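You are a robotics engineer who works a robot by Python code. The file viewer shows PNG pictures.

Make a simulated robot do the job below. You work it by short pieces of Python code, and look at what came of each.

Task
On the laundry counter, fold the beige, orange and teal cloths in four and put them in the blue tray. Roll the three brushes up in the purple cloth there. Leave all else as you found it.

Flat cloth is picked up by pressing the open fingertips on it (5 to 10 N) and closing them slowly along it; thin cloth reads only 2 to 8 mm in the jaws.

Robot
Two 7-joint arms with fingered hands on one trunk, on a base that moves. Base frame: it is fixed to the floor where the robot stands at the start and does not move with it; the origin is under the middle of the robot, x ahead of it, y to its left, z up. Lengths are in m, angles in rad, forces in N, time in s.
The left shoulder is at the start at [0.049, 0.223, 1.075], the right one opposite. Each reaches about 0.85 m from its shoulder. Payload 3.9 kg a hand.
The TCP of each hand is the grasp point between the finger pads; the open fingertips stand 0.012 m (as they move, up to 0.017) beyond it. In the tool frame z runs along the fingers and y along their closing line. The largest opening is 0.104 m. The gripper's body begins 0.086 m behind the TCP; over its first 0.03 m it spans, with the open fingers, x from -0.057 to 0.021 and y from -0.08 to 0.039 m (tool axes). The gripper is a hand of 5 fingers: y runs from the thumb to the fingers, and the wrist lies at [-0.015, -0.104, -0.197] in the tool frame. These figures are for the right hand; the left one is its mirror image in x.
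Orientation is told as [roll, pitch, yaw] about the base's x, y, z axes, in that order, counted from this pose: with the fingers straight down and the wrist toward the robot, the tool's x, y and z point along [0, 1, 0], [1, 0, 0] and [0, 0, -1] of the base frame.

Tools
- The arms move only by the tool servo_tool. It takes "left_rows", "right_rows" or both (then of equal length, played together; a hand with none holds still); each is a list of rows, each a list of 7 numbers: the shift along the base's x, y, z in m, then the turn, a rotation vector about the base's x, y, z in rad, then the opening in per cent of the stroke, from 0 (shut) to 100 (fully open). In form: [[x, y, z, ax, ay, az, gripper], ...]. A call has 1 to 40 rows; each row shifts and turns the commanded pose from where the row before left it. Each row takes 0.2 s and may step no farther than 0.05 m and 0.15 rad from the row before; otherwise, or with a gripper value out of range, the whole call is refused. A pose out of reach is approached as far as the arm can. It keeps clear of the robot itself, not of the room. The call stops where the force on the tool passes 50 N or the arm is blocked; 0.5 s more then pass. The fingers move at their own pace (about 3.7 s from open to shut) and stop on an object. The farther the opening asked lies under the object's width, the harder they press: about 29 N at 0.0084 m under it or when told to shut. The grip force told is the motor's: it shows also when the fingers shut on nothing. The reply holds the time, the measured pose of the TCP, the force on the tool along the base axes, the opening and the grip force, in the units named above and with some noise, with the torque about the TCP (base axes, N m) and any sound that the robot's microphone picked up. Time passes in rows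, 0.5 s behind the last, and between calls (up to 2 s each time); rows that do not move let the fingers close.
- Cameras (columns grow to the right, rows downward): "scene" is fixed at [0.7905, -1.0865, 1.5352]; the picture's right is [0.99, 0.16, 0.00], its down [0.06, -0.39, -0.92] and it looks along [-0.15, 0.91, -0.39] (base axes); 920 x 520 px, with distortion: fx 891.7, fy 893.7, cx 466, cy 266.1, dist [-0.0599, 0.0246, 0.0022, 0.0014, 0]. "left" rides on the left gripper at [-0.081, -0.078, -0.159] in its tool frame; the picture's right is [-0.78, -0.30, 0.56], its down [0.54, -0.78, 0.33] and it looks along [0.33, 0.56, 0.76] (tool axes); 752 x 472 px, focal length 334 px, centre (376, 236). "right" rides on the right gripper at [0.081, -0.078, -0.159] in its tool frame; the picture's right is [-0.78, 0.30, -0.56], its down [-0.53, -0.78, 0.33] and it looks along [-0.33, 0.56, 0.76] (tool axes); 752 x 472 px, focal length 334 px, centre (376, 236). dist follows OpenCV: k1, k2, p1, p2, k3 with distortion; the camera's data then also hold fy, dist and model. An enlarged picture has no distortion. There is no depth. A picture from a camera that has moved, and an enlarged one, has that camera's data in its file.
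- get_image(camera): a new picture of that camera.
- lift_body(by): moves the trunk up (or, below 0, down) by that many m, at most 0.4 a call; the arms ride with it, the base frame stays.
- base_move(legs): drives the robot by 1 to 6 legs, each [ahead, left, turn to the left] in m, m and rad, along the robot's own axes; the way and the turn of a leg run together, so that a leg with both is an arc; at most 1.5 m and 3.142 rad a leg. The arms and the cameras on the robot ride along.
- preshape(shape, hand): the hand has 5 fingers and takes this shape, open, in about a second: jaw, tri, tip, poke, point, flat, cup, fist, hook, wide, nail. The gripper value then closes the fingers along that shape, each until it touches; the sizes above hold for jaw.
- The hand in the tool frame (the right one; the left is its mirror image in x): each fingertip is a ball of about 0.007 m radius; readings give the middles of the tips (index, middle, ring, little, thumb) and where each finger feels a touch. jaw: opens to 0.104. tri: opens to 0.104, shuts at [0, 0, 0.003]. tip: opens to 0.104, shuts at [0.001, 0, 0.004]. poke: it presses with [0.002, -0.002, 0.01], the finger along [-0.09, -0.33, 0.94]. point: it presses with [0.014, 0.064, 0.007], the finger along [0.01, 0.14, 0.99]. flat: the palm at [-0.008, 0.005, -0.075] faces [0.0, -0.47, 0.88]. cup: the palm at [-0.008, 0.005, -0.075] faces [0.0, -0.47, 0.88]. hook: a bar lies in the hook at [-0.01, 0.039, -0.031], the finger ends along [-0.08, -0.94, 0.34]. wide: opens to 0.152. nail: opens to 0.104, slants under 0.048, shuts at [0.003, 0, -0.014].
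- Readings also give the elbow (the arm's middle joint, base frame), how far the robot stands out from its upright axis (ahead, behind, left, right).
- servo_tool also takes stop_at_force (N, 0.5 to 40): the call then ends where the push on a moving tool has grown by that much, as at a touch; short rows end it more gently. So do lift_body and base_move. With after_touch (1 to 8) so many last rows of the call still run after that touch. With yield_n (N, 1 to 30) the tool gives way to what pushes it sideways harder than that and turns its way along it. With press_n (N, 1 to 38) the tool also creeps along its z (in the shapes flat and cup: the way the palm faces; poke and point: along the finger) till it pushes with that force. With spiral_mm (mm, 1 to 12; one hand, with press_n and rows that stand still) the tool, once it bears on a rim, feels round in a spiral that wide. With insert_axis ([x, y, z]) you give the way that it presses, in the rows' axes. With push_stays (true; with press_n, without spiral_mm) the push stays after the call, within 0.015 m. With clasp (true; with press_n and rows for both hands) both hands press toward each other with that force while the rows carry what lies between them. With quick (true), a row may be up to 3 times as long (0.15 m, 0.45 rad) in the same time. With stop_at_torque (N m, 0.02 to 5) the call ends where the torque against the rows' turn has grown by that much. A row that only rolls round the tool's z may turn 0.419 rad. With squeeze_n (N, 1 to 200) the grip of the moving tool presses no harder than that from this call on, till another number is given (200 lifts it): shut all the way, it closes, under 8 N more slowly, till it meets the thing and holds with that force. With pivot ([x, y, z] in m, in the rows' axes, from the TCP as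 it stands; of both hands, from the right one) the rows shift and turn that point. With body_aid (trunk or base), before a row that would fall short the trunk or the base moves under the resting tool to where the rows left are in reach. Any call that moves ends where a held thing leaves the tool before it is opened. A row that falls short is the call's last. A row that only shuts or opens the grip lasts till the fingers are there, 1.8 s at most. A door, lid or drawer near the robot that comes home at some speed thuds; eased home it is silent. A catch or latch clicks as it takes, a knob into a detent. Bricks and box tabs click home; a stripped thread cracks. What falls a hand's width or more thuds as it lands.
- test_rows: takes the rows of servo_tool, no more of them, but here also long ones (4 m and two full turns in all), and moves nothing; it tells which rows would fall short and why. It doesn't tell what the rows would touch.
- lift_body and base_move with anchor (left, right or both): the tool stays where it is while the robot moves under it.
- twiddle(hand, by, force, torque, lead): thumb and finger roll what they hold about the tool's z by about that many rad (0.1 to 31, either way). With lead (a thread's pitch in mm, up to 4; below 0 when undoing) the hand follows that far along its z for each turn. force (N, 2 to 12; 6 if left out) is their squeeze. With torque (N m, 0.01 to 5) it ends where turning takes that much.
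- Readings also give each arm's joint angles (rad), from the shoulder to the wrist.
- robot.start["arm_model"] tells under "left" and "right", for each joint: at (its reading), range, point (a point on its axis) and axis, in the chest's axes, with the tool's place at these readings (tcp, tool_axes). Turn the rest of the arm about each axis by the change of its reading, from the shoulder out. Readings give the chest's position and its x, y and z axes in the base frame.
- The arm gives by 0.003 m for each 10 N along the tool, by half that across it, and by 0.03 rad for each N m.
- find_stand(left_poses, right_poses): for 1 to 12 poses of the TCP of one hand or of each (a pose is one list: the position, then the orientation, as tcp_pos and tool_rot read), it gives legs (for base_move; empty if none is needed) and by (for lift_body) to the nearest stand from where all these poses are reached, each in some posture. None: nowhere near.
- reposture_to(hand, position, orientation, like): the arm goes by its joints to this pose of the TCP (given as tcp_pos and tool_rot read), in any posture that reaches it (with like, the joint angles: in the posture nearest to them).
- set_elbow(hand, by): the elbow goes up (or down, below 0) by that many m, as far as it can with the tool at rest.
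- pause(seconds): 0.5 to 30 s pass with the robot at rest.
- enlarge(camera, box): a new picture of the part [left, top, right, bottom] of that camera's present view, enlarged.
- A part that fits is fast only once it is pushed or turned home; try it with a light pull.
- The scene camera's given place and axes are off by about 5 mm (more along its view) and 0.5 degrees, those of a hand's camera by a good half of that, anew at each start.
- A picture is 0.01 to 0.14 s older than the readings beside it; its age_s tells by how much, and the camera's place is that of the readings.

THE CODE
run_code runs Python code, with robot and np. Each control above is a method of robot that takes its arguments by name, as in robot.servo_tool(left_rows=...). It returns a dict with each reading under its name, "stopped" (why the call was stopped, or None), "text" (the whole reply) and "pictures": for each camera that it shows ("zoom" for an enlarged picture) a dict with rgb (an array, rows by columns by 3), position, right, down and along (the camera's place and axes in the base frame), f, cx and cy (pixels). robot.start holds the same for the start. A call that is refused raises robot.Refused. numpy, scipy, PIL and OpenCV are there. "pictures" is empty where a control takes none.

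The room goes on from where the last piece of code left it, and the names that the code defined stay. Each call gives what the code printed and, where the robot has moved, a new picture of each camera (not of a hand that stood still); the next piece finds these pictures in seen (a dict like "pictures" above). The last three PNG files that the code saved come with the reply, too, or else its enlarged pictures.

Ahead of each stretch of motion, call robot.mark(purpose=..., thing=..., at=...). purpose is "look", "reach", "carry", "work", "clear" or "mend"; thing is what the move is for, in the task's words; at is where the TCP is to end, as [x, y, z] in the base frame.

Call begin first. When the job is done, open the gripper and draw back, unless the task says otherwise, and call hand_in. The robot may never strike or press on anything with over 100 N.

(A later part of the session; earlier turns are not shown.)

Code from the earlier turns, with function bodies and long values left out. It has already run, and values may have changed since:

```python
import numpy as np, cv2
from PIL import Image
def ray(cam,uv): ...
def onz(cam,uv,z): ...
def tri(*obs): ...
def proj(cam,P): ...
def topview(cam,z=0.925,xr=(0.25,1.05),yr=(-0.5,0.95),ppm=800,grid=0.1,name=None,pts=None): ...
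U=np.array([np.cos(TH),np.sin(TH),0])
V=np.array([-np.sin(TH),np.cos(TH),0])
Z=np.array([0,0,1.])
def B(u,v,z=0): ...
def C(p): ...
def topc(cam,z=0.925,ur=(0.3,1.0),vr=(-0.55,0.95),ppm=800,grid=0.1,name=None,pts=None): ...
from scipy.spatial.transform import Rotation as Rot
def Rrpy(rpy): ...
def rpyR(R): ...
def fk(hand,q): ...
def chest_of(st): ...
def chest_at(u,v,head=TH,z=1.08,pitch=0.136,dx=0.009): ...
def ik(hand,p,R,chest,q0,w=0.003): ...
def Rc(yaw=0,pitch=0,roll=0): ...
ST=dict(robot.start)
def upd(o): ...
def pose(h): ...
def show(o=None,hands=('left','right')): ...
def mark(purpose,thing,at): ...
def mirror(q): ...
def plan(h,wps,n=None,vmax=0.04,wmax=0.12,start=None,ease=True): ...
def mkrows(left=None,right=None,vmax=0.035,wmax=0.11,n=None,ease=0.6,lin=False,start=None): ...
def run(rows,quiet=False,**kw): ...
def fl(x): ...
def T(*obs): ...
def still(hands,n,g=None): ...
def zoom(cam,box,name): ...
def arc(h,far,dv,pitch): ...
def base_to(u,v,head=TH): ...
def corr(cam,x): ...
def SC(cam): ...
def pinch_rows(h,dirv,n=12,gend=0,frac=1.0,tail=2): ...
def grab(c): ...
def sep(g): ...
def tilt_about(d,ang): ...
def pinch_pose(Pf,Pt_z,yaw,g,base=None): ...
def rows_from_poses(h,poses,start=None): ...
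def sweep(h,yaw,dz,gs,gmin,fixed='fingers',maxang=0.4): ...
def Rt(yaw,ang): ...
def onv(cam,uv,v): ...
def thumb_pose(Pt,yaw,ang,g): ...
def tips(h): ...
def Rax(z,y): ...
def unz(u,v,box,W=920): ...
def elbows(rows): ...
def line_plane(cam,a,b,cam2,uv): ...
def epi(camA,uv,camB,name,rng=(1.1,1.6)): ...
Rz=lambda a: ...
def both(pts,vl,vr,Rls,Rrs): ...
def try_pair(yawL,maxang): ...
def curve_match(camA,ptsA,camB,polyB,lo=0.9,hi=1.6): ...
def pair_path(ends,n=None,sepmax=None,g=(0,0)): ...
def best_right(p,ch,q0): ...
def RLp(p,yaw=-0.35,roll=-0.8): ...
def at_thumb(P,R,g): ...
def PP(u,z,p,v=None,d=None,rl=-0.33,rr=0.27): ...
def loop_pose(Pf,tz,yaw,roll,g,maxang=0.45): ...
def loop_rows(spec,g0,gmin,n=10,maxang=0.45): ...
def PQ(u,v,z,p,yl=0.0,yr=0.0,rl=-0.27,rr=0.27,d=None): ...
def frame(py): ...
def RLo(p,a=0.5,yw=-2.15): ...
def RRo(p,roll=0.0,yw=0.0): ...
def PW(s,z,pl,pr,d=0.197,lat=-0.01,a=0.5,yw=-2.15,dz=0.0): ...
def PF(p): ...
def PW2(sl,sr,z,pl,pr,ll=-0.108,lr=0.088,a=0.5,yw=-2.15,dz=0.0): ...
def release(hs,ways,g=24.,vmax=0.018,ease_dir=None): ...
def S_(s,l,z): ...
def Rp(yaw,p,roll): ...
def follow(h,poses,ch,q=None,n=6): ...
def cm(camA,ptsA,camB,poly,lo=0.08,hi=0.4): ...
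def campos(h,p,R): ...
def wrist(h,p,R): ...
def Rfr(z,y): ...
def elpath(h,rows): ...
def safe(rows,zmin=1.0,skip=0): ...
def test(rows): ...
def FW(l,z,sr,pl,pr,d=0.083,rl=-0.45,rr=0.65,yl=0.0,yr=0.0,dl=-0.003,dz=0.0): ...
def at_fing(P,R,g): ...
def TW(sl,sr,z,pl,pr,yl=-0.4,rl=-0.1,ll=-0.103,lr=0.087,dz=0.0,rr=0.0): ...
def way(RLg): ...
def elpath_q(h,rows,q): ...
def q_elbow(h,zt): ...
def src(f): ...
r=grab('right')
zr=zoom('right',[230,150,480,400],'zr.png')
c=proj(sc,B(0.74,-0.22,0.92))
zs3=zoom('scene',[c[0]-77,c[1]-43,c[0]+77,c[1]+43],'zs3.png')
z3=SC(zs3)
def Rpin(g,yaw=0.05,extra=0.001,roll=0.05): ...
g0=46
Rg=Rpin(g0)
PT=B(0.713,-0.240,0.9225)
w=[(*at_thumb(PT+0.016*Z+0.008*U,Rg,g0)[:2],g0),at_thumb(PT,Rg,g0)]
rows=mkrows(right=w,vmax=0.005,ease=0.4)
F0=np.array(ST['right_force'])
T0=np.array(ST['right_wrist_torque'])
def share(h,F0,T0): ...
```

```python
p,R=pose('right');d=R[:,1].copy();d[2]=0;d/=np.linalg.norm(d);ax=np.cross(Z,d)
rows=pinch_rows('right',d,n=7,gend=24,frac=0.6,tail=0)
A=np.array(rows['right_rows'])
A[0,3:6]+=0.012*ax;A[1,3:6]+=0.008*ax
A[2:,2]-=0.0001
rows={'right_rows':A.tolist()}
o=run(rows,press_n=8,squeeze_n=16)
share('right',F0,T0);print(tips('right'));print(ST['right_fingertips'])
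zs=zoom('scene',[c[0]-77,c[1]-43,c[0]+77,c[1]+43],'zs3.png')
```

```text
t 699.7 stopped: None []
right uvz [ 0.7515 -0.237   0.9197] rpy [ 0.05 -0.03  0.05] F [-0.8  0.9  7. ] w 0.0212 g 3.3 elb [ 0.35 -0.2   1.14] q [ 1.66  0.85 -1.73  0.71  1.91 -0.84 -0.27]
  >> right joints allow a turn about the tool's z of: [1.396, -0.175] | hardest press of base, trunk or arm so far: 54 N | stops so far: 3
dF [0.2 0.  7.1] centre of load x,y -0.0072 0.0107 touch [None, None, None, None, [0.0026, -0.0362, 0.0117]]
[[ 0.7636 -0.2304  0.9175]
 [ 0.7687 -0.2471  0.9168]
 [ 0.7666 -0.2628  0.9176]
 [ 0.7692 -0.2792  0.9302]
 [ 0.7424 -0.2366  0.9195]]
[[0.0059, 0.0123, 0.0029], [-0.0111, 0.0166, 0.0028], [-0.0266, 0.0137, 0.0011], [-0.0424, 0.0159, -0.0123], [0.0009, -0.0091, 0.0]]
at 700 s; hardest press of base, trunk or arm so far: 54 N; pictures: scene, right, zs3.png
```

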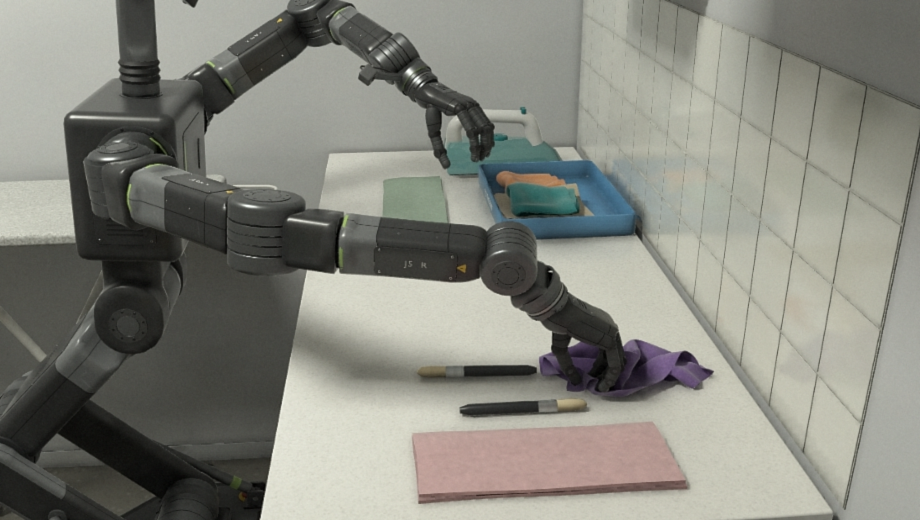

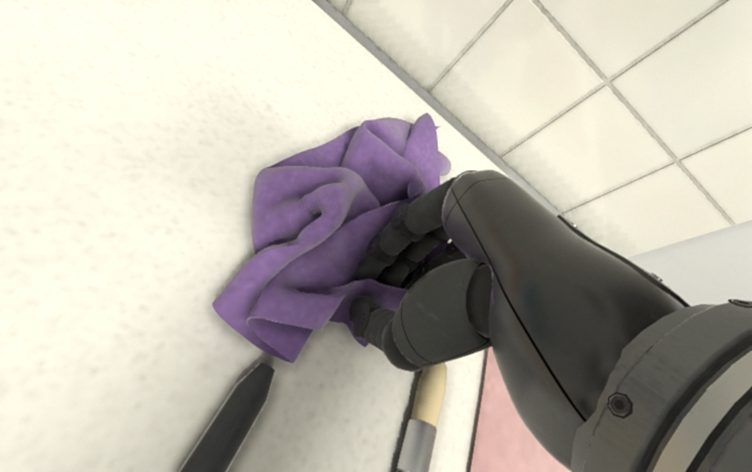

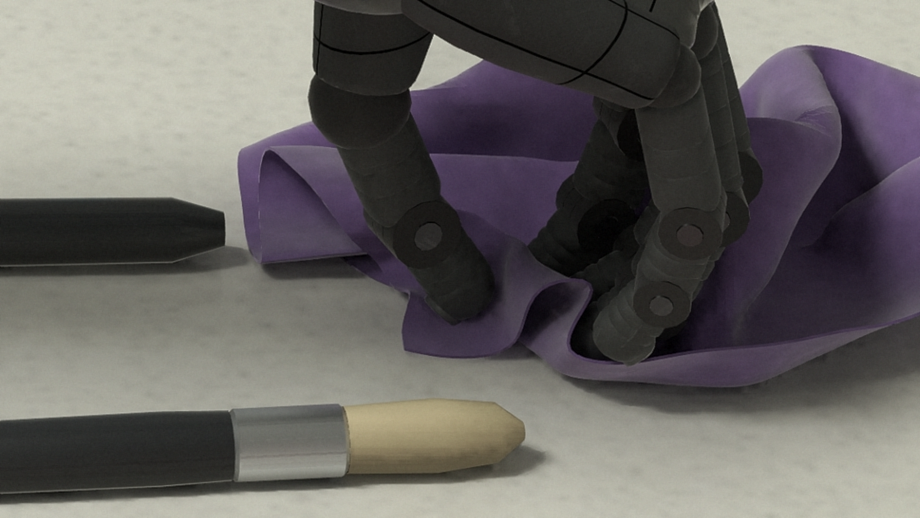

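```python
A=np.array([[0,0,-0.0002,*(-0.04*ax),g] for g in (20,14,8)]+[[0,0,0,0,0,0,0]]*3,float)
o=run({'right_rows':A.tolist()},press_n=6,squeeze_n=18)
print(tips('right'));print(ST['right_fingertips'])
zs=zoom('scene',[c[0]-77,c[1]-43,c[0]+77,c[1]+43],'zs3.png')
```

```text
t 701.8 stopped: None []
right uvz [ 0.7512 -0.2375  0.9196] rpy [ 0.05 -0.14  0.05] F [-1.2  0.4  5. ] w 0.009 g 17.8 elb [ 0.32 -0.23  1.13] q [ 1.64  0.95 -1.72  0.88  1.87 -0.68 -0.21]
  >> left_mean force: [-0.76, -0.93, 0.55] | right_mean force: [-1.56, 0.35, 4.41] | right joints allow a turn about the tool's z of: [1.745, -0.349] | hardest press of base, trunk or arm so far: 54 N | stops so far: 3
[[ 0.7619 -0.2318  0.9182]
 [ 0.7617 -0.2481  0.9176]
 [ 0.7617 -0.2642  0.919 ]
 [ 0.7632 -0.2802  0.9304]
 [ 0.7499 -0.2369  0.9205]]
[[0.005, 0.0106, 0.0032], [-0.0113, 0.0096, 0.0028], [-0.0272, 0.0091, 0.0004], [-0.0427, 0.0115, -0.0116], [0.0007, -0.0011, -0.001]]
at 702 s; hardest press of base, trunk or arm so far: 54 N; pictures: scene, right, zs3.png
```

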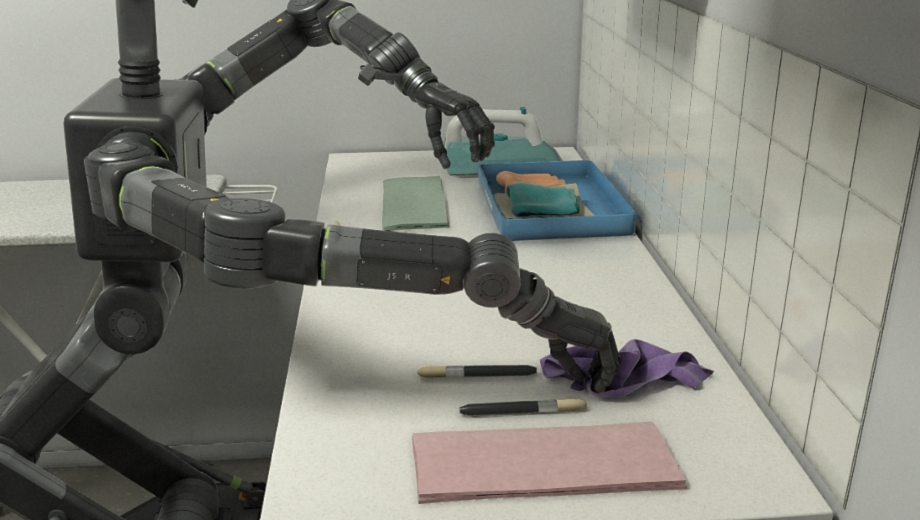

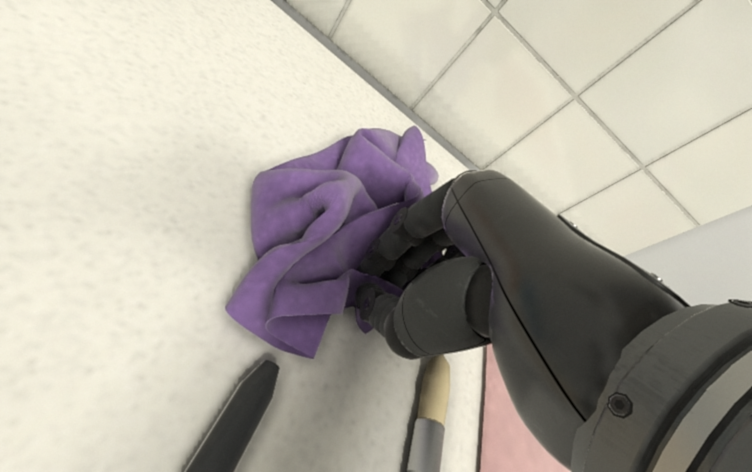

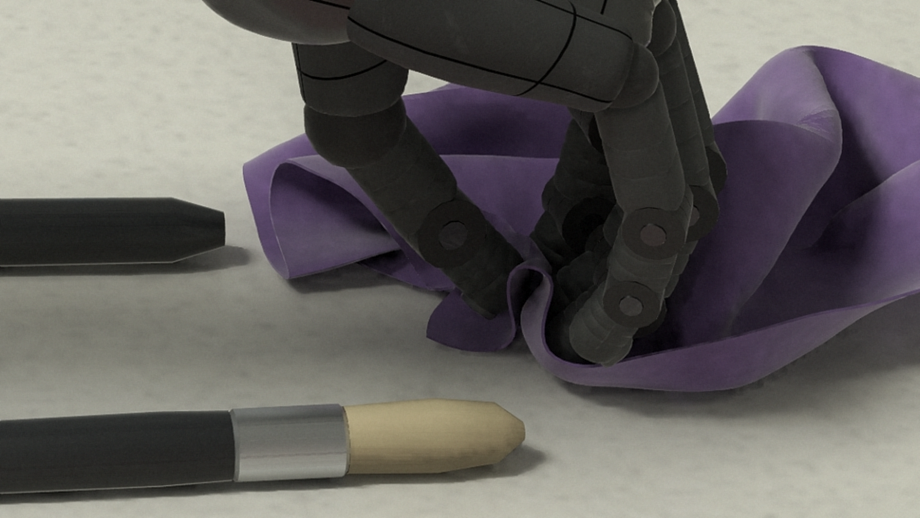

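```python
w=[(B(0.755,-0.236,0.96),Rp(0.05,-0.16,0.05),0),(B(0.775,-0.19,1.07),Rp(0.15,-0.3,0.05),0),(B(0.775,-0.13,1.16),Rp(0.25,-0.45,0.05),0)]
mark('carry','purple cloth',w[-1][0])
rows=mkrows(right=w,vmax=0.02,ease=0.7)
if safe(rows,1.06): o=run(rows)
```

```text
16 rows: every row is in reach
right_rows lowest elbow 1.135 end [ 0.32 -0.22  1.2 ]
t 705.4 stopped: None []
right uvz [ 0.7745 -0.1301  1.1556] rpy [ 0.04 -0.45  0.26] F [-1.   1.1 -0.3] w 0.005 g 18.3 elb [ 0.32 -0.22  1.2 ] q [ 1.96  0.93 -1.61  1.08  1.81 -0.77 -0.14]
  >> right joints allow a turn about the tool's z of: [1.92, -0.698] | hardest press of base, trunk or arm so far: 54 N | stops so far: 3
at 706 s; hardest press of base, trunk or arm so far: 54 N; pictures: scene, right
```

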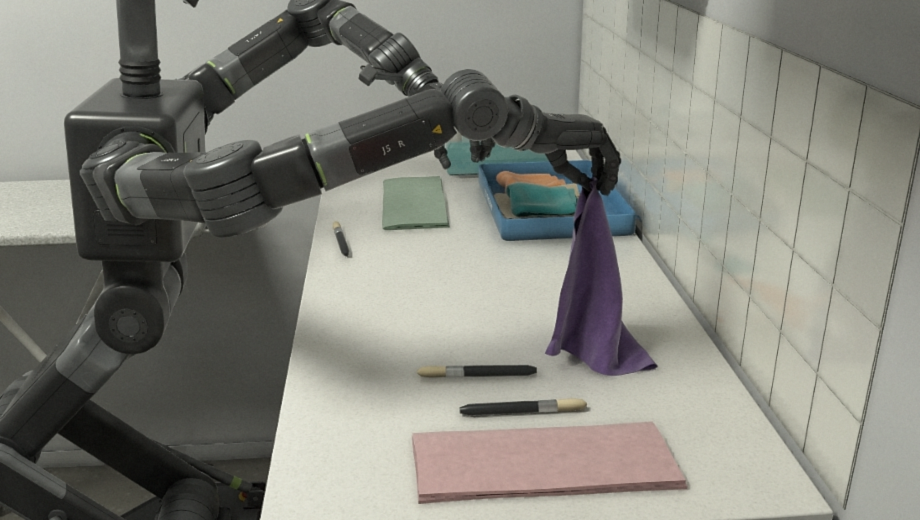

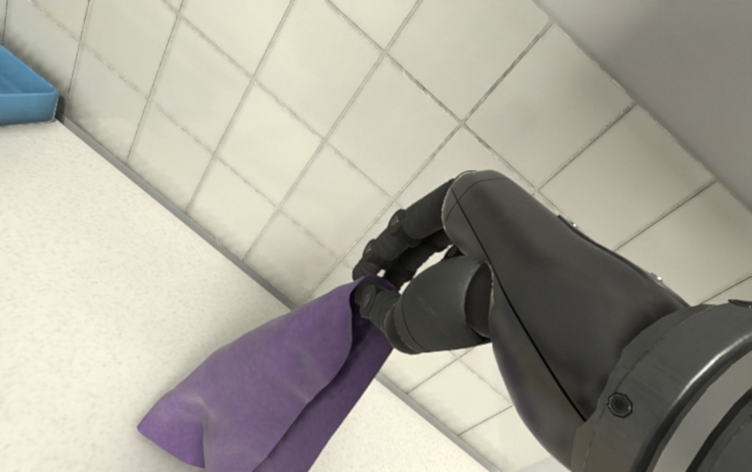

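```python
zs=SC(zoom('scene',[430,170,790,385],'zs.png'))
zr=zoom('right',[110,250,430,472],'zr.png')
l=grab('left');Image.fromarray(l['rgb']).resize((1128,708),Image.LANCZOS).save('l.png')
```

```text
at 709 s; hardest press of base, trunk or arm so far: 54 N; pictures: zs.png, zr.png, l.png
```

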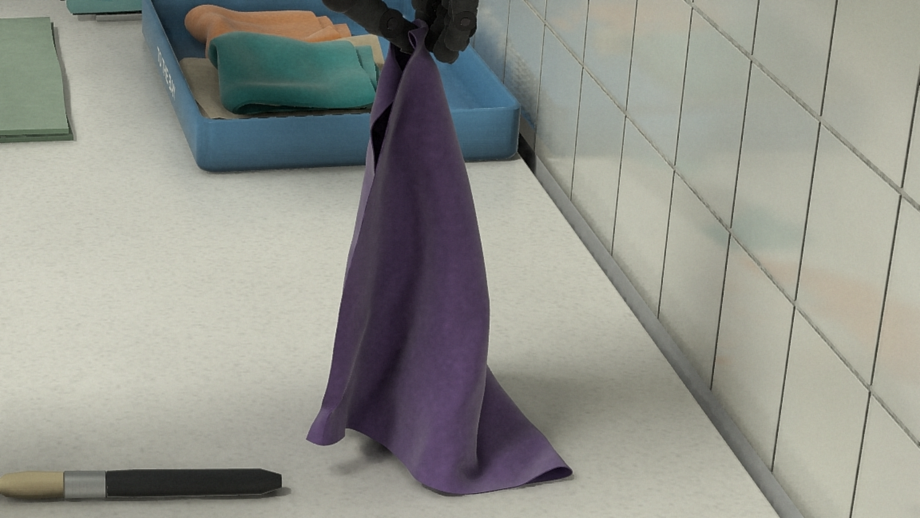

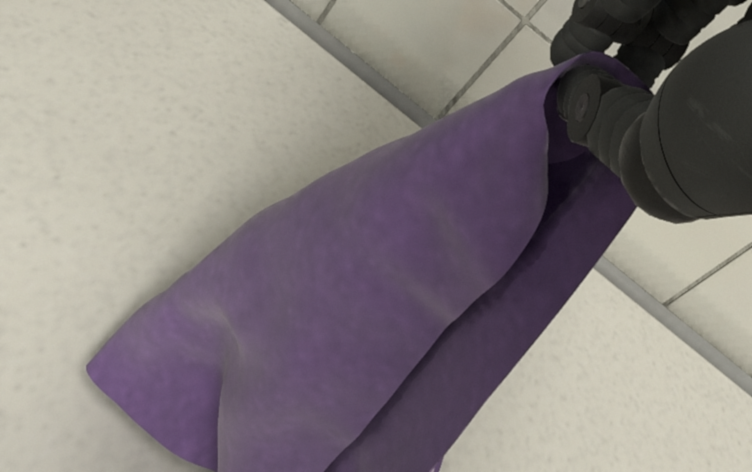

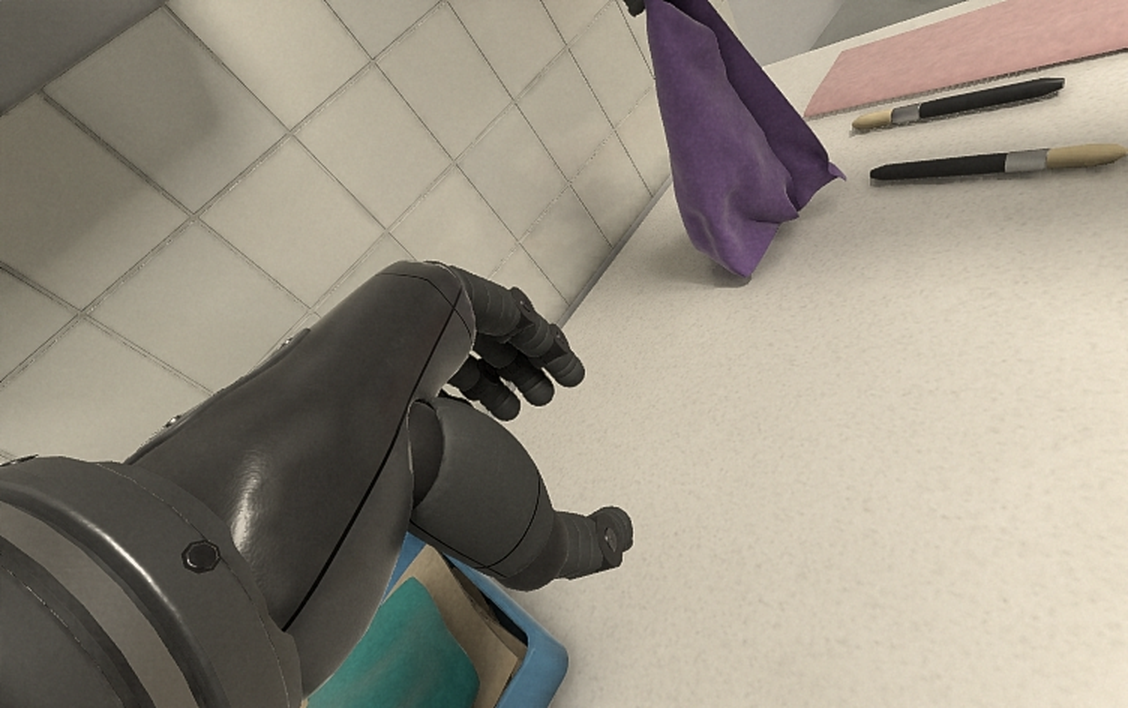

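```python
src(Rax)
pD,e=tri((l,(797/1.5,216/1.5)),(zs,(346,430)));print('D?',np.round(C(pD),3),e)
pB,e=tri((l,(846/1.5,180/1.5)),(zs,(307,437)));print('B?',np.round(C(pB),3),e)
def Rhs(yaw,el,tw=0.0):
    z=np.cos(el)*(np.cos(yaw)*U+np.sin(yaw)*V)-np.sin(el)*Z
    y=-np.sin(yaw)*U+np.cos(yaw)*V
    y=Rot.from_rotvec(tw*z).apply(y)
    x=np.cross(y,z);return np.stack([x,y,z],1)
for yaw,el,tw in [(-0.5,0.45,0),(-0.7,0.5,0),(-0.7,0.5,0.3),(-0.9,0.5,0.3),(-0.9,0.6,0)]:
    Rl=Rhs(yaw,el,tw);pl=B(0.66,0.10,1.11)-0.10*Rl[:,2]
    wl=[(pl,Rl,45),(pl+0.1*Rl[:,2],Rl,45)]
    wr=[(B(0.74,-0.04,1.27),Rp(0.1,-0.5,0.05),0),(B(0.70,0.04,1.33),Rp(-0.1,-0.55,0.05),0)]
    rows=mkrows(left=wl,right=wr,vmax=0.025)
    print(yaw,el,tw,np.round(C(wrist('left',pl+0.1*Rl[:,2],Rl)),2));safe(rows,1.06)
```

```text
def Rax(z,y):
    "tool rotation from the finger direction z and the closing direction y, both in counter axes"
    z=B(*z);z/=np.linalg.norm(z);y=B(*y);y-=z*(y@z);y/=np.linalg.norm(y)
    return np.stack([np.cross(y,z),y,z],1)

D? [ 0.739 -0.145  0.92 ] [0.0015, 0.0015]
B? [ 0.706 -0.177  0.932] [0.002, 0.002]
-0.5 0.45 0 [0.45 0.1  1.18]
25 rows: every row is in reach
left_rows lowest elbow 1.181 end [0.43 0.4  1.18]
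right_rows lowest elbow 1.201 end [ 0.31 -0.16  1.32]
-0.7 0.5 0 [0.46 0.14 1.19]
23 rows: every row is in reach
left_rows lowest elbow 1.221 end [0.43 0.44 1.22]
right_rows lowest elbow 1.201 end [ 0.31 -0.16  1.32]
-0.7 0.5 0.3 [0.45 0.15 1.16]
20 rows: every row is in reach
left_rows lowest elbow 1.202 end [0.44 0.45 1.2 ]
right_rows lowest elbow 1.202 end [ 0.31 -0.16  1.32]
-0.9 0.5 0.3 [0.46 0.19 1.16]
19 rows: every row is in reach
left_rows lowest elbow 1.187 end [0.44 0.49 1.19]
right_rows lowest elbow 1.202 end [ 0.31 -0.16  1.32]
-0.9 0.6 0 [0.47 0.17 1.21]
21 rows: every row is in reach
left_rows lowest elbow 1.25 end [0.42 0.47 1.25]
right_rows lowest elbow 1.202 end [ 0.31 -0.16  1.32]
at 709 s; hardest press of base, trunk or arm so far: 54 N; pictures: scene
```

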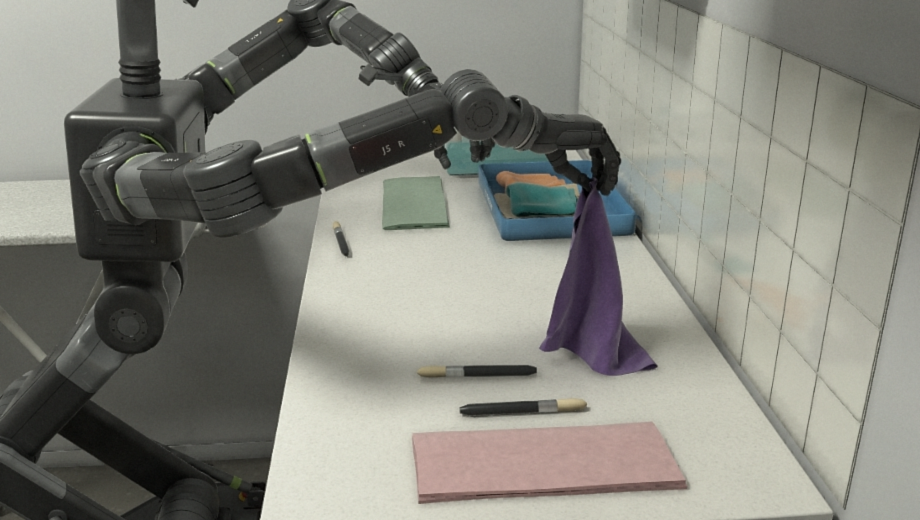

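```python
Rl=Rhs(-0.65,0.5,0.25);pl=B(0.66,0.09,1.11)-0.13*Rl[:,2]
wl=[(pl,Rl,50)]
wr=[(B(0.76,-0.07,1.26),Rp(0.05,-0.5,0.05),0),(B(0.70,0.02,1.33),Rp(-0.35,-0.55,0.05),0)]
rows=mkrows(left=wl,right=wr,vmax=0.02,ease=1.0)
mark('carry','purple cloth',wr[-1][0])
if safe(rows,1.06):
    o=run(rows)
    zs=SC(zoom('scene',[380,20,790,290],'zs.png'))
```

```text
17 rows: every row is in reach
left_rows lowest elbow 1.245 end [0.42 0.49 1.24]
right_rows lowest elbow 1.202 end [ 0.31 -0.14  1.34]
t 712.7 stopped: None []
left uvz [0.5688 0.1587 1.1719] rpy [-1.05 -0.22  0.8 ] F [-0.8  0.4  0.8] w 0.0522 g 0.0 elb [0.42 0.49 1.25] q [ 2.01  0.12 -1.56  1.98  0.65 -1.81  2.81]
right uvz [0.7006 0.0193 1.3306] rpy [ 0.05 -0.55 -0.35] F [-1.1  0.5  0.2] w 0.005 g 18.1 elb [ 0.31 -0.14  1.34] q [ 2.46  0.6  -1.82  1.42  1.14 -1.32  1.15]
  >> left joints allow a turn about the tool's z of: [6.283, -0.524] | right joints allow a turn about the tool's z of: [1.396, -1.745] | hardest press of base, trunk or arm so far: 54 N | stops so far: 3
at 713 s; hardest press of base, trunk or arm so far: 54 N; pictures: scene, right, left, zs.png
```

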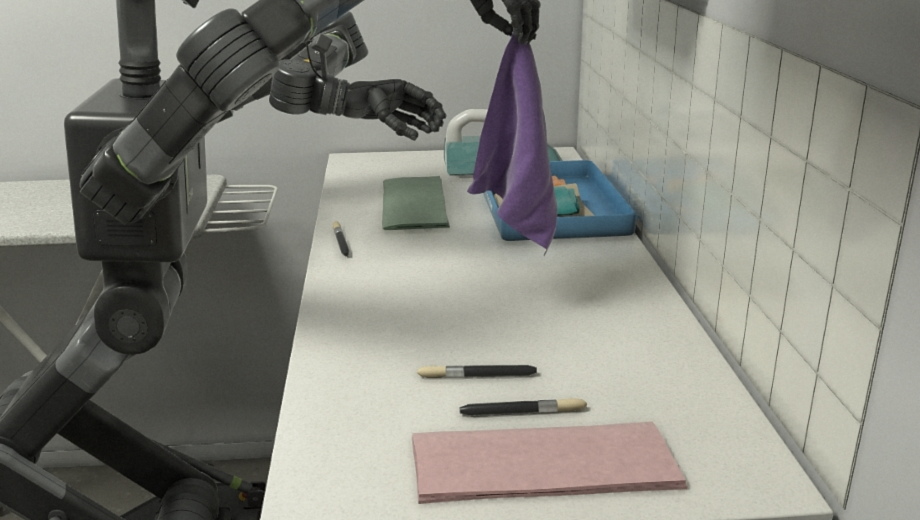

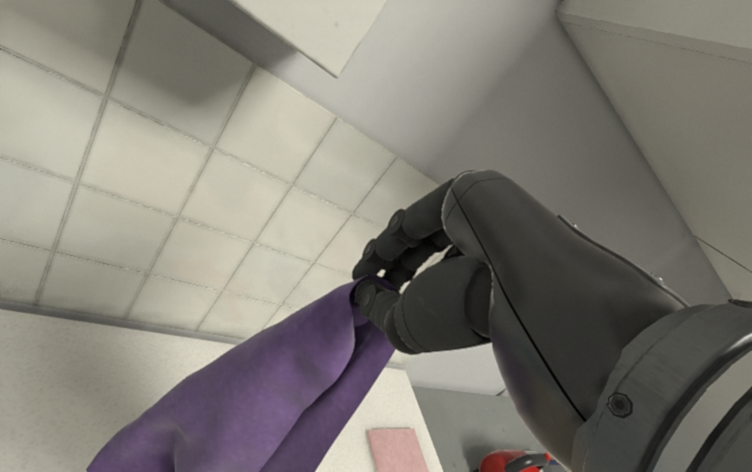

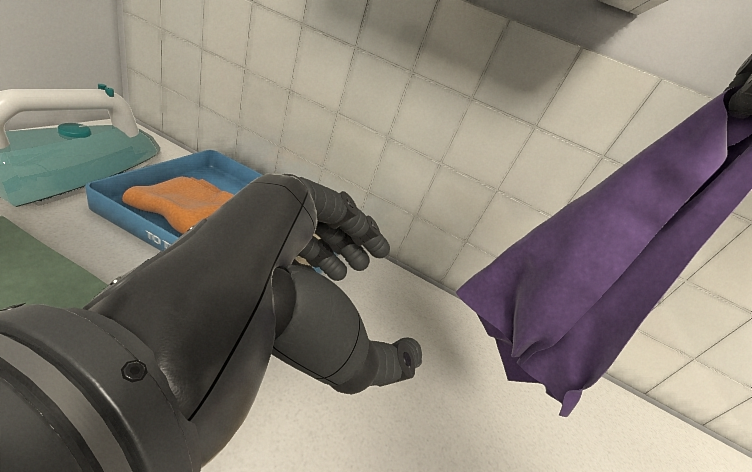

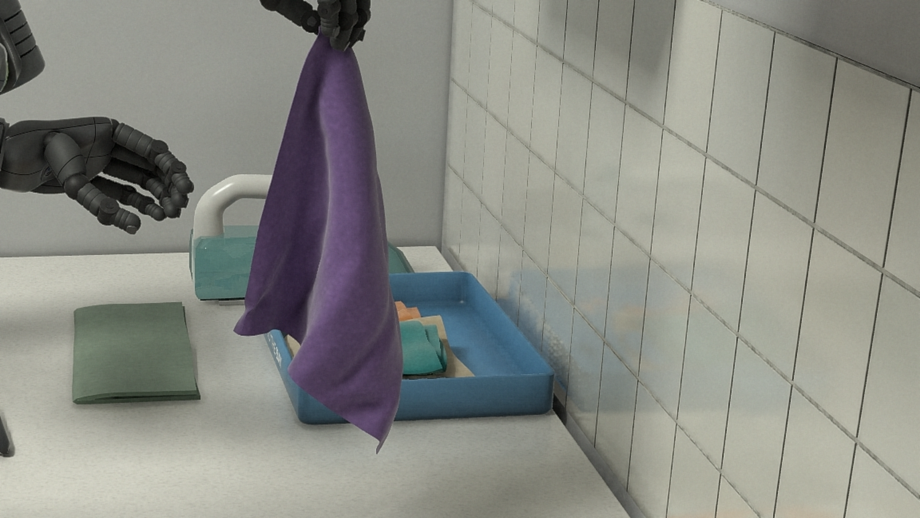

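```python
zl=zoom('left',[400,230,680,440],'zl.png')
zs=SC(zoom('scene',[420,130,640,260],'zs.png'))
```

```text
at 714 s; hardest press of base, trunk or arm so far: 54 N; pictures: zl.png, zs.png
```

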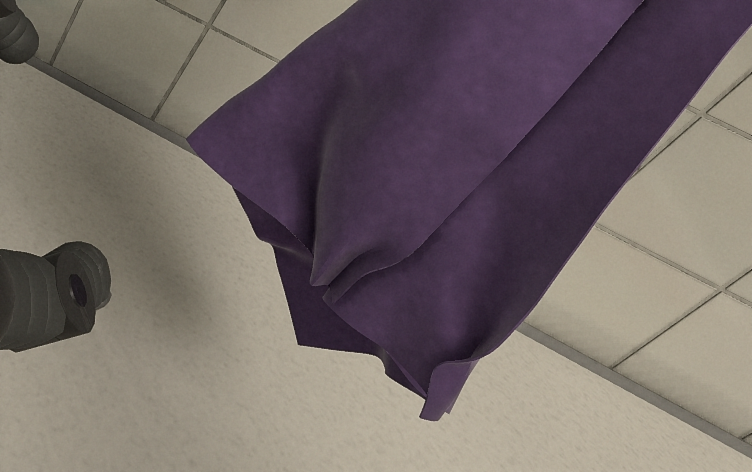

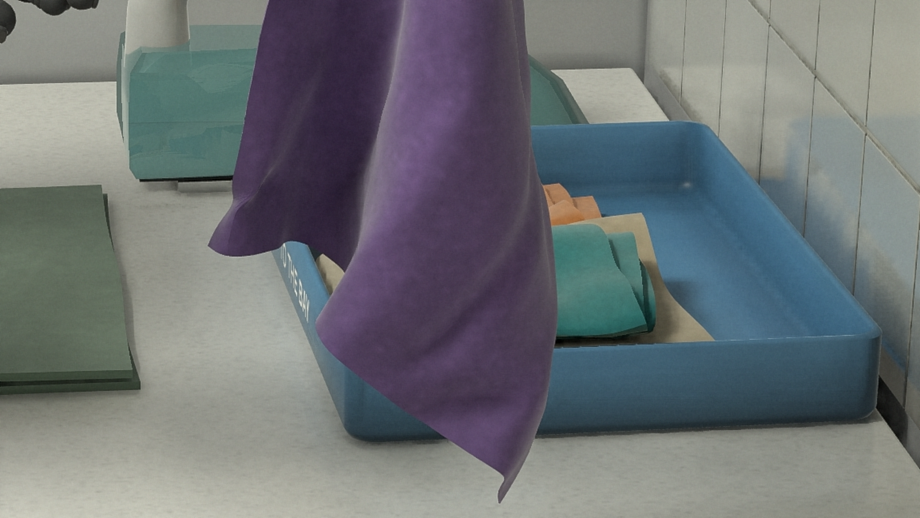

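```python
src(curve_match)
r=grab('right');l=grab('left')
zr=zoom('right',[70,260,410,472],'zr.png')
pA=pose('right')[0]
pB,e=tri((zl,(420,418)),(zs,(208,245)));print('B',np.round(C(pB),3),e,np.linalg.norm(pB-pA))
pC,e=tri((zl,(299,345)),(zs,(499,502)));print('C',np.round(C(pC),3),e,np.linalg.norm(pC-pA))
o_,d_=ray(zl,(328,300))
for t in np.arange(0.18,0.36,0.02):
    p=o_+t*d_;print(round(t,2),np.round(C(p),3),round(np.linalg.norm(p-pA),3),np.round(proj(zs,p)))
```

```text
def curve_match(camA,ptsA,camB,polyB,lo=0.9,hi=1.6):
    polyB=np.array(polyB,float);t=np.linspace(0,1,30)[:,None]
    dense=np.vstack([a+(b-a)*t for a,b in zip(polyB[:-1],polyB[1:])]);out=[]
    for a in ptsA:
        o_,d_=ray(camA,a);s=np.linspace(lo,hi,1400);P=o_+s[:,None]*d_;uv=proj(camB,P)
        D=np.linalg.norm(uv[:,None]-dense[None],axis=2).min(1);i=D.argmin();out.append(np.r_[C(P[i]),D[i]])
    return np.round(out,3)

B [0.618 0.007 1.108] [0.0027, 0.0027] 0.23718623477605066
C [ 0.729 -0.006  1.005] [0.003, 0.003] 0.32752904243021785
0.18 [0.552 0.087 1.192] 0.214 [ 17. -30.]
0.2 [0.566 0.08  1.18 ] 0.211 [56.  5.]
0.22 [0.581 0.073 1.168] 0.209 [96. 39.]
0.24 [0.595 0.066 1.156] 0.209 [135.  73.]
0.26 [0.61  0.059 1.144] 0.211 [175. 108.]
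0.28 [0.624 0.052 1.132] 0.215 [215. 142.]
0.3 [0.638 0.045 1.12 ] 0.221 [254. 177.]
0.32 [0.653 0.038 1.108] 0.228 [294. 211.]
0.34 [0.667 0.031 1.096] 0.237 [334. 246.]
at 714 s; hardest press of base, trunk or arm so far: 54 N; pictures: zr.png
```

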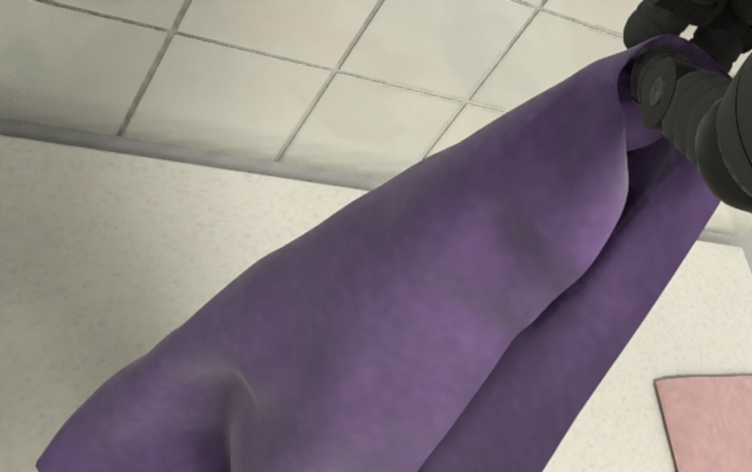

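```python
zs=SC(zoom('scene',[420,100,640,224],'zs.png'))
zl=zoom('left',[480,270,700,440],'zl.png')
```

```text
at 714 s; hardest press of base, trunk or arm so far: 54 N; pictures: zs.png, zl.png
```

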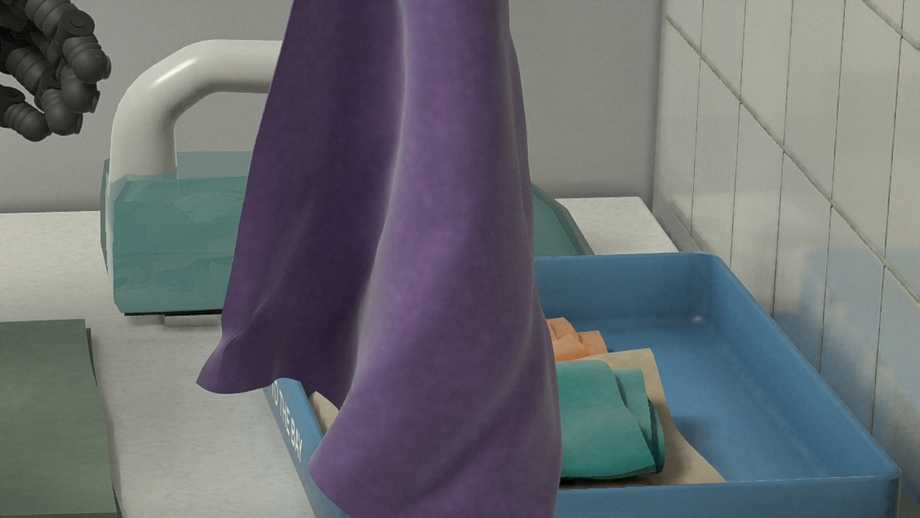

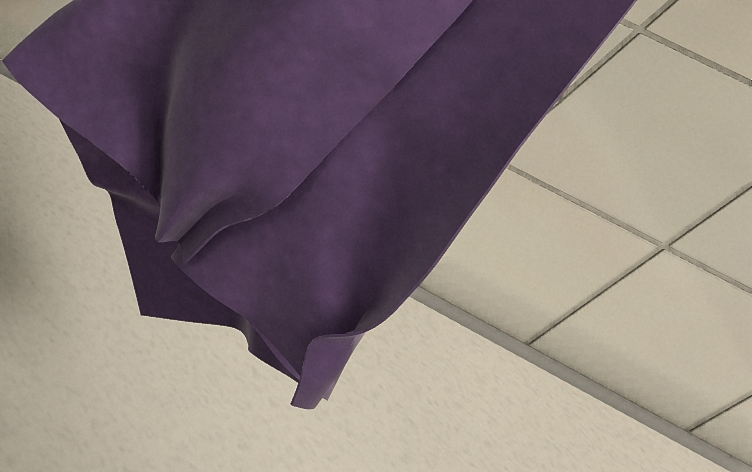

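```python
for a in [(312,340),(292,405),(315,408)]:
    for b in [(197,382),(215,393),(270,385)]:
        p,e=tri((zl,a),(zs,b));print(a,b,np.round(C(p),3),e)
print(curve_match(zs,[(290,10),(262,120),(245,200),(232,270),(222,320),(220,343),(208,363),(197,382)],zl,[(636,0),(555,105),(505,172),(440,260),(412,292),(385,322),(362,333),(320,337),(308,345)]))
print(curve_match(zs,[(215,393),(240,393),(265,386),(280,378),(310,390),(340,410)],zl,[(308,345),(292,405),(315,408),(328,398)]))
```

```text
(312, 340) (197, 382) [0.625 0.006 1.115] [0.0113, 0.0113]
(312, 340) (215, 393) [0.63  0.003 1.111] [0.0106, 0.0106]
(312, 340) (270, 385) [ 0.644 -0.002  1.109] [0.003, 0.003]
(292, 405) (197, 382) [0.619 0.006 1.108] [0.0026, 0.0026]
(292, 405) (215, 393) [0.624 0.003 1.105] [0.0017, 0.0017]
(292, 405) (270, 385) [ 0.638 -0.001  1.103] [0.0063, 0.0063]
(315, 408) (197, 382) [0.619 0.002 1.111] [0.0033, 0.0033]
(315, 408) (215, 393) [ 0.624 -0.002  1.107] [0.0024, 0.0024]
(315, 408) (270, 385) [ 0.637 -0.006  1.105] [0.0055, 0.0055]
[[ 0.649  0.007  1.239  7.958]
 [ 0.639  0.006  1.201  0.836]
 [ 0.633  0.004  1.173  1.104]
 [ 0.629  0.003  1.149  0.743]
 [ 0.626  0.012  1.127  0.464]
 [ 0.625  0.01   1.12  21.246]
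 [ 0.621  0.009  1.113 52.79 ]
 [ 0.617  0.008  1.106 82.435]]
[[ 0.623  0.004  1.103 13.071]
 [ 0.632  0.001  1.104  0.619]
 [ 0.64  -0.001  1.107  0.834]
 [ 0.646 -0.001  1.11   0.592]
 [ 0.656 -0.006  1.106 13.671]
 [ 0.666 -0.012  1.101 19.82 ]]
at 714 s; hardest press of base, trunk or arm so far: 54 N; pictures: none, as the robot has not moved
```

```python
Rl=Rhs(-0.55,0.45,0.2)
G=B(0.646,0.001,1.124)
wl=[(B(0.565,0.07,1.155),Rl,42),(B(0.595,0.018,1.138),Rl,36),(G,Rl,34)]
rows=mkrows(left=wl,vmax=0.018,ease=0.9)
mark('reach','purple cloth',G)
print(np.round(C(campos('left',G,Rl)),2),np.round(C(wrist('left',G,Rl)),2))
if safe(rows,1.06):
    o=run(rows)
    print(tips('left'))
    zl=zoom('left',[280,190,520,400],'zl.png')
    zs=SC(zoom('scene',[400,100,620,224],'zs.png'))
```

```text
[ 0.5  -0.02  1.25] [0.43 0.02 1.18]
15 rows: left hand would fall short: row 13, 14 (row 13: joint 2 at its end (1 is at the shoulder); short by 0.013 m and 0.0 rad; no clear posture reaches the last pose from here; it does with the base -0.071 m ahead and -0.071 to the left; it does with the tool turned by [-0.087, 0.087, -0.227] rad about the base axes; with body_aid the robot looks for a place from which the rows are in reach)
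left_rows lowest elbow 1.175 end [0.41 0.34 1.18]
at 714 s; hardest press of base, trunk or arm so far: 54 N; pictures: scene
```

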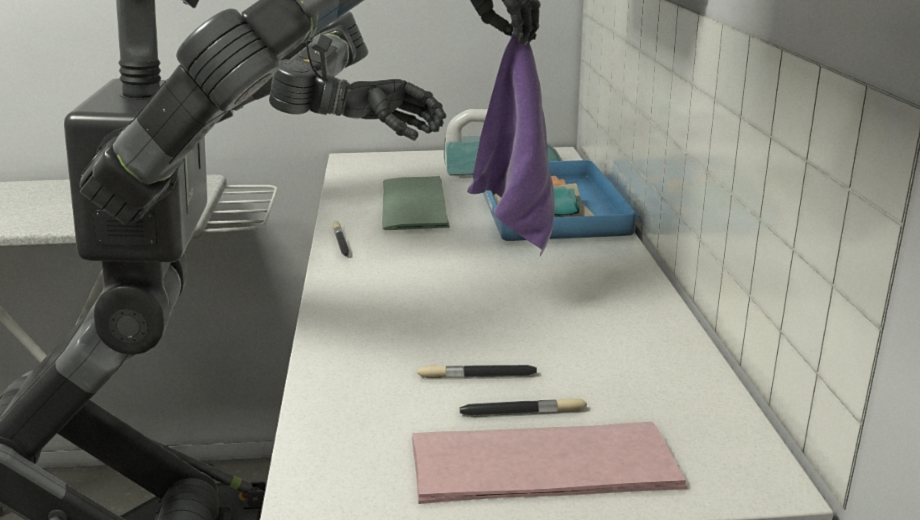

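```python
pA,RA=pose('right')
dv=0.07*V
Rl=Rhs(-0.62,0.45,0.2)
wl=[(B(0.56,0.125,1.16),Rl,42),(B(0.575,0.098,1.146),Rl,36)]
wr=[(pA+0.5*dv,RA,0),(pA+dv,RA,0)]
rows=mkrows(left=wl,right=wr,vmax=0.008,ease=1.0)
t=mkrows(left=wl+[(G+dv,Rl,34)],vmax=0.02)
if safe(t,1.06) and safe(rows,1.06):
    o=run(rows)
    print(tips('left'))
    zl=zoom('left',[330,170,610,400],'zl.png')
    zs=SC(zoom('scene',[400,100,620,224],'zs.png'))
```

```text
9 rows: every row is in reach
left_rows lowest elbow 1.213 end [0.43 0.4  1.21]
12 rows: every row is in reach
left_rows lowest elbow 1.234 end [0.42 0.42 1.23]
right_rows lowest elbow 1.338 end [ 0.33 -0.09  1.35]
t 716.6 stopped: None []
left uvz [0.5751 0.0975 1.1464] rpy [-1.12 -0.18  0.86] F [-1.1  0.3  1.1] w 0.039 g 0.0 elb [0.43 0.43 1.22] q [ 1.9  -0.09 -1.57  1.78  0.52 -1.87  2.88]
right uvz [0.7001 0.0899 1.3301] rpy [ 0.05 -0.55 -0.35] F [-1.1  0.7 -0.2] w 0.005 g 17.9 elb [ 0.33 -0.09  1.35] q [ 2.45  0.44 -1.81  1.38  1.15 -1.38  1.25]
  >> left joints allow a turn about the tool's z of: [3.142, -0.349] | right joints allow a turn about the tool's z of: [1.222, -1.92] | hardest press of base, trunk or arm so far: 54 N | stops so far: 3
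[[0.5951 0.1116 1.1536]
 [0.5926 0.1202 1.1401]
 [0.5869 0.1281 1.1276]
 [0.5751 0.1425 1.1188]
 [0.5598 0.076  1.1407]]
at 717 s; hardest press of base, trunk or arm so far: 54 N; pictures: scene, right, left, zl.png, zs.png
```

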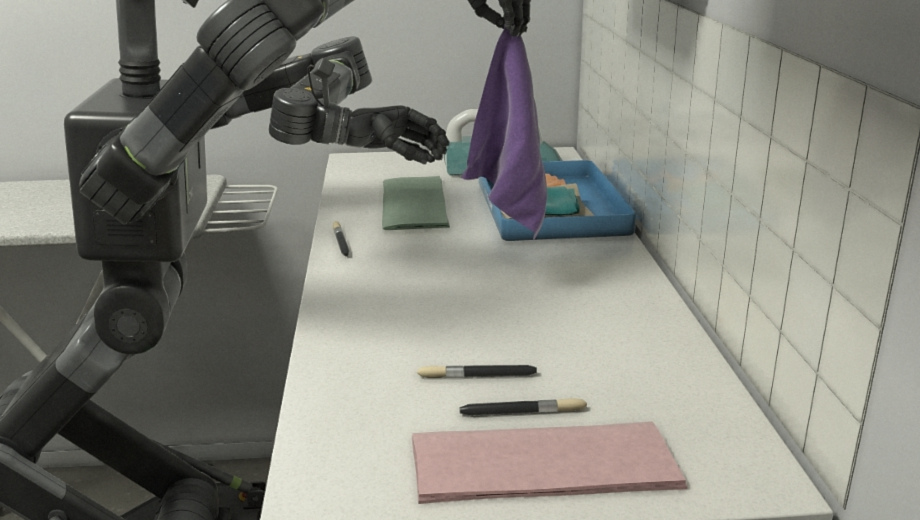

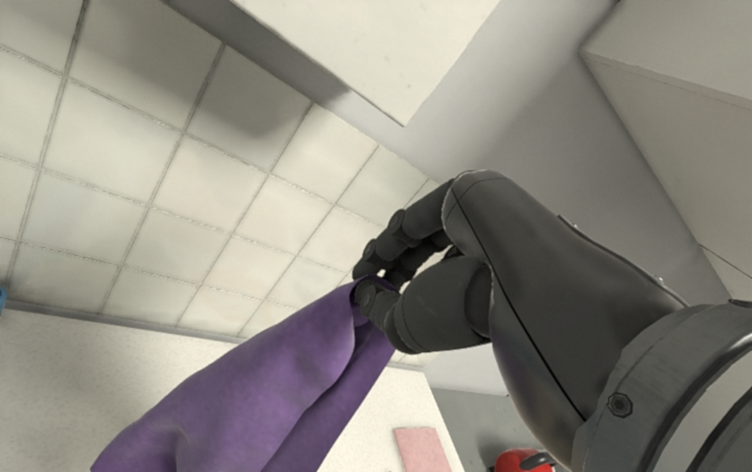

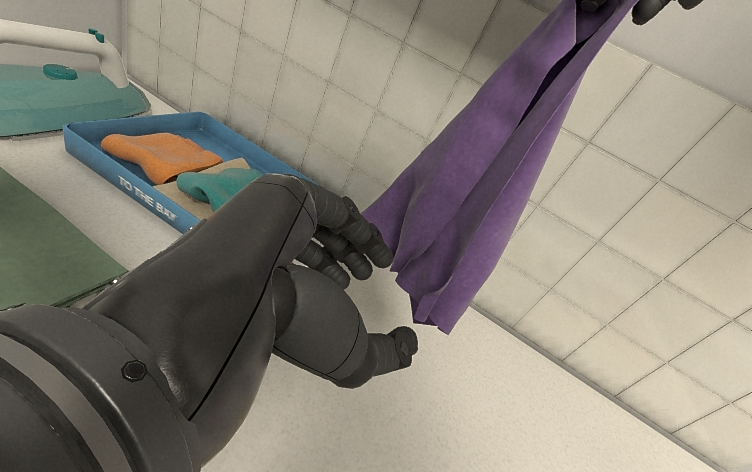

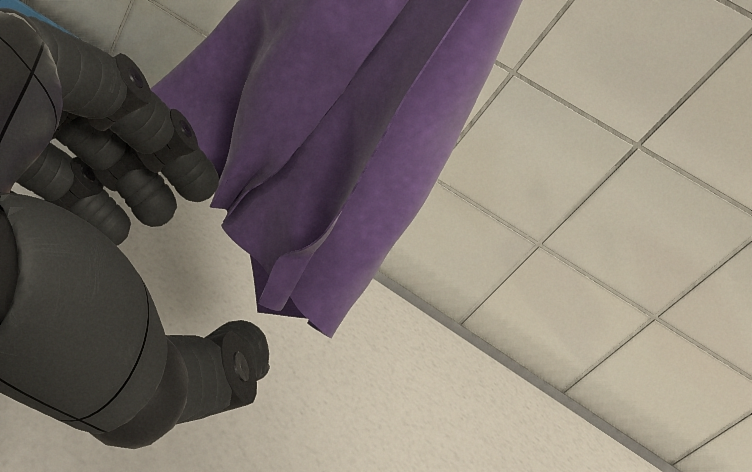

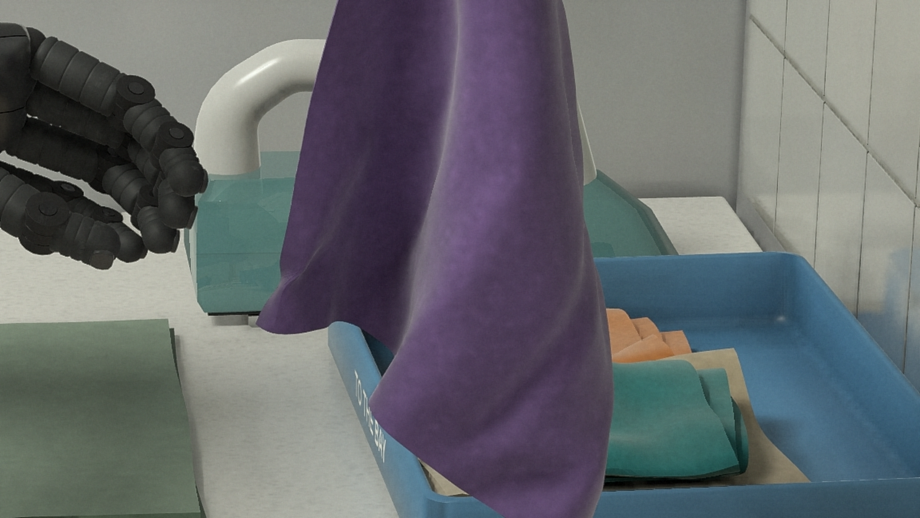

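```python
p,e=tri((zl,(260,305)),(zs,(257,321)));print(np.round(C(p),3),e)
zl=zoom('left',[330,170,610,400],'zl.png')
zs=SC(zoom('scene',[400,100,620,224],'zs.png'))
```

```text
[0.616 0.072 1.11 ] [0.0019, 0.0019]
at 717 s; hardest press of base, trunk or arm so far: 54 N; pictures: zl.png, zs.png
```

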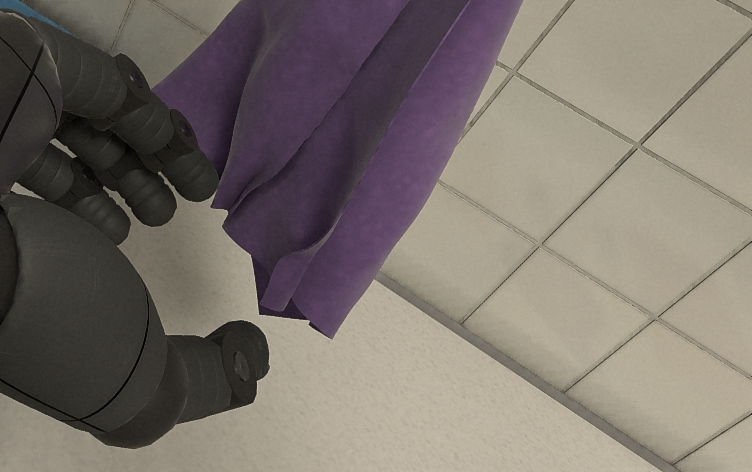

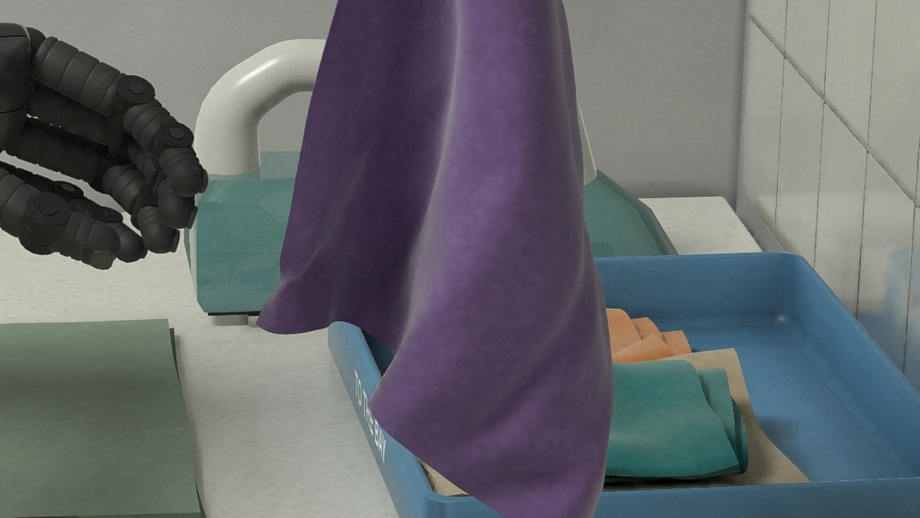

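```python
G=B(0.647,0.067,1.127)
wl=[(B(0.60,0.075,1.136),Rl,34),(G,Rl,30)]
rows=mkrows(left=wl,vmax=0.012,ease=0.7)
mark('reach','purple cloth',G)
if safe(rows,1.06):
    o=run(rows,quiet=True)
    print(tips('left'))
    zl=zoom('left',[300,170,580,400],'zl.png')
    zs=SC(zoom('scene',[400,100,620,224],'zs.png'))
```

```text
9 rows: every row is in reach
left_rows lowest elbow 1.202 end [0.43 0.4  1.2 ]
[[0.6661 0.0792 1.1349]
 [0.6615 0.0864 1.119 ]
 [0.6551 0.0946 1.1069]
 [0.6444 0.109  1.0978]
 [0.6329 0.0475 1.1206]]
at 720 s; hardest press of base, trunk or arm so far: 54 N; pictures: scene, left, zl.png, zs.png
```

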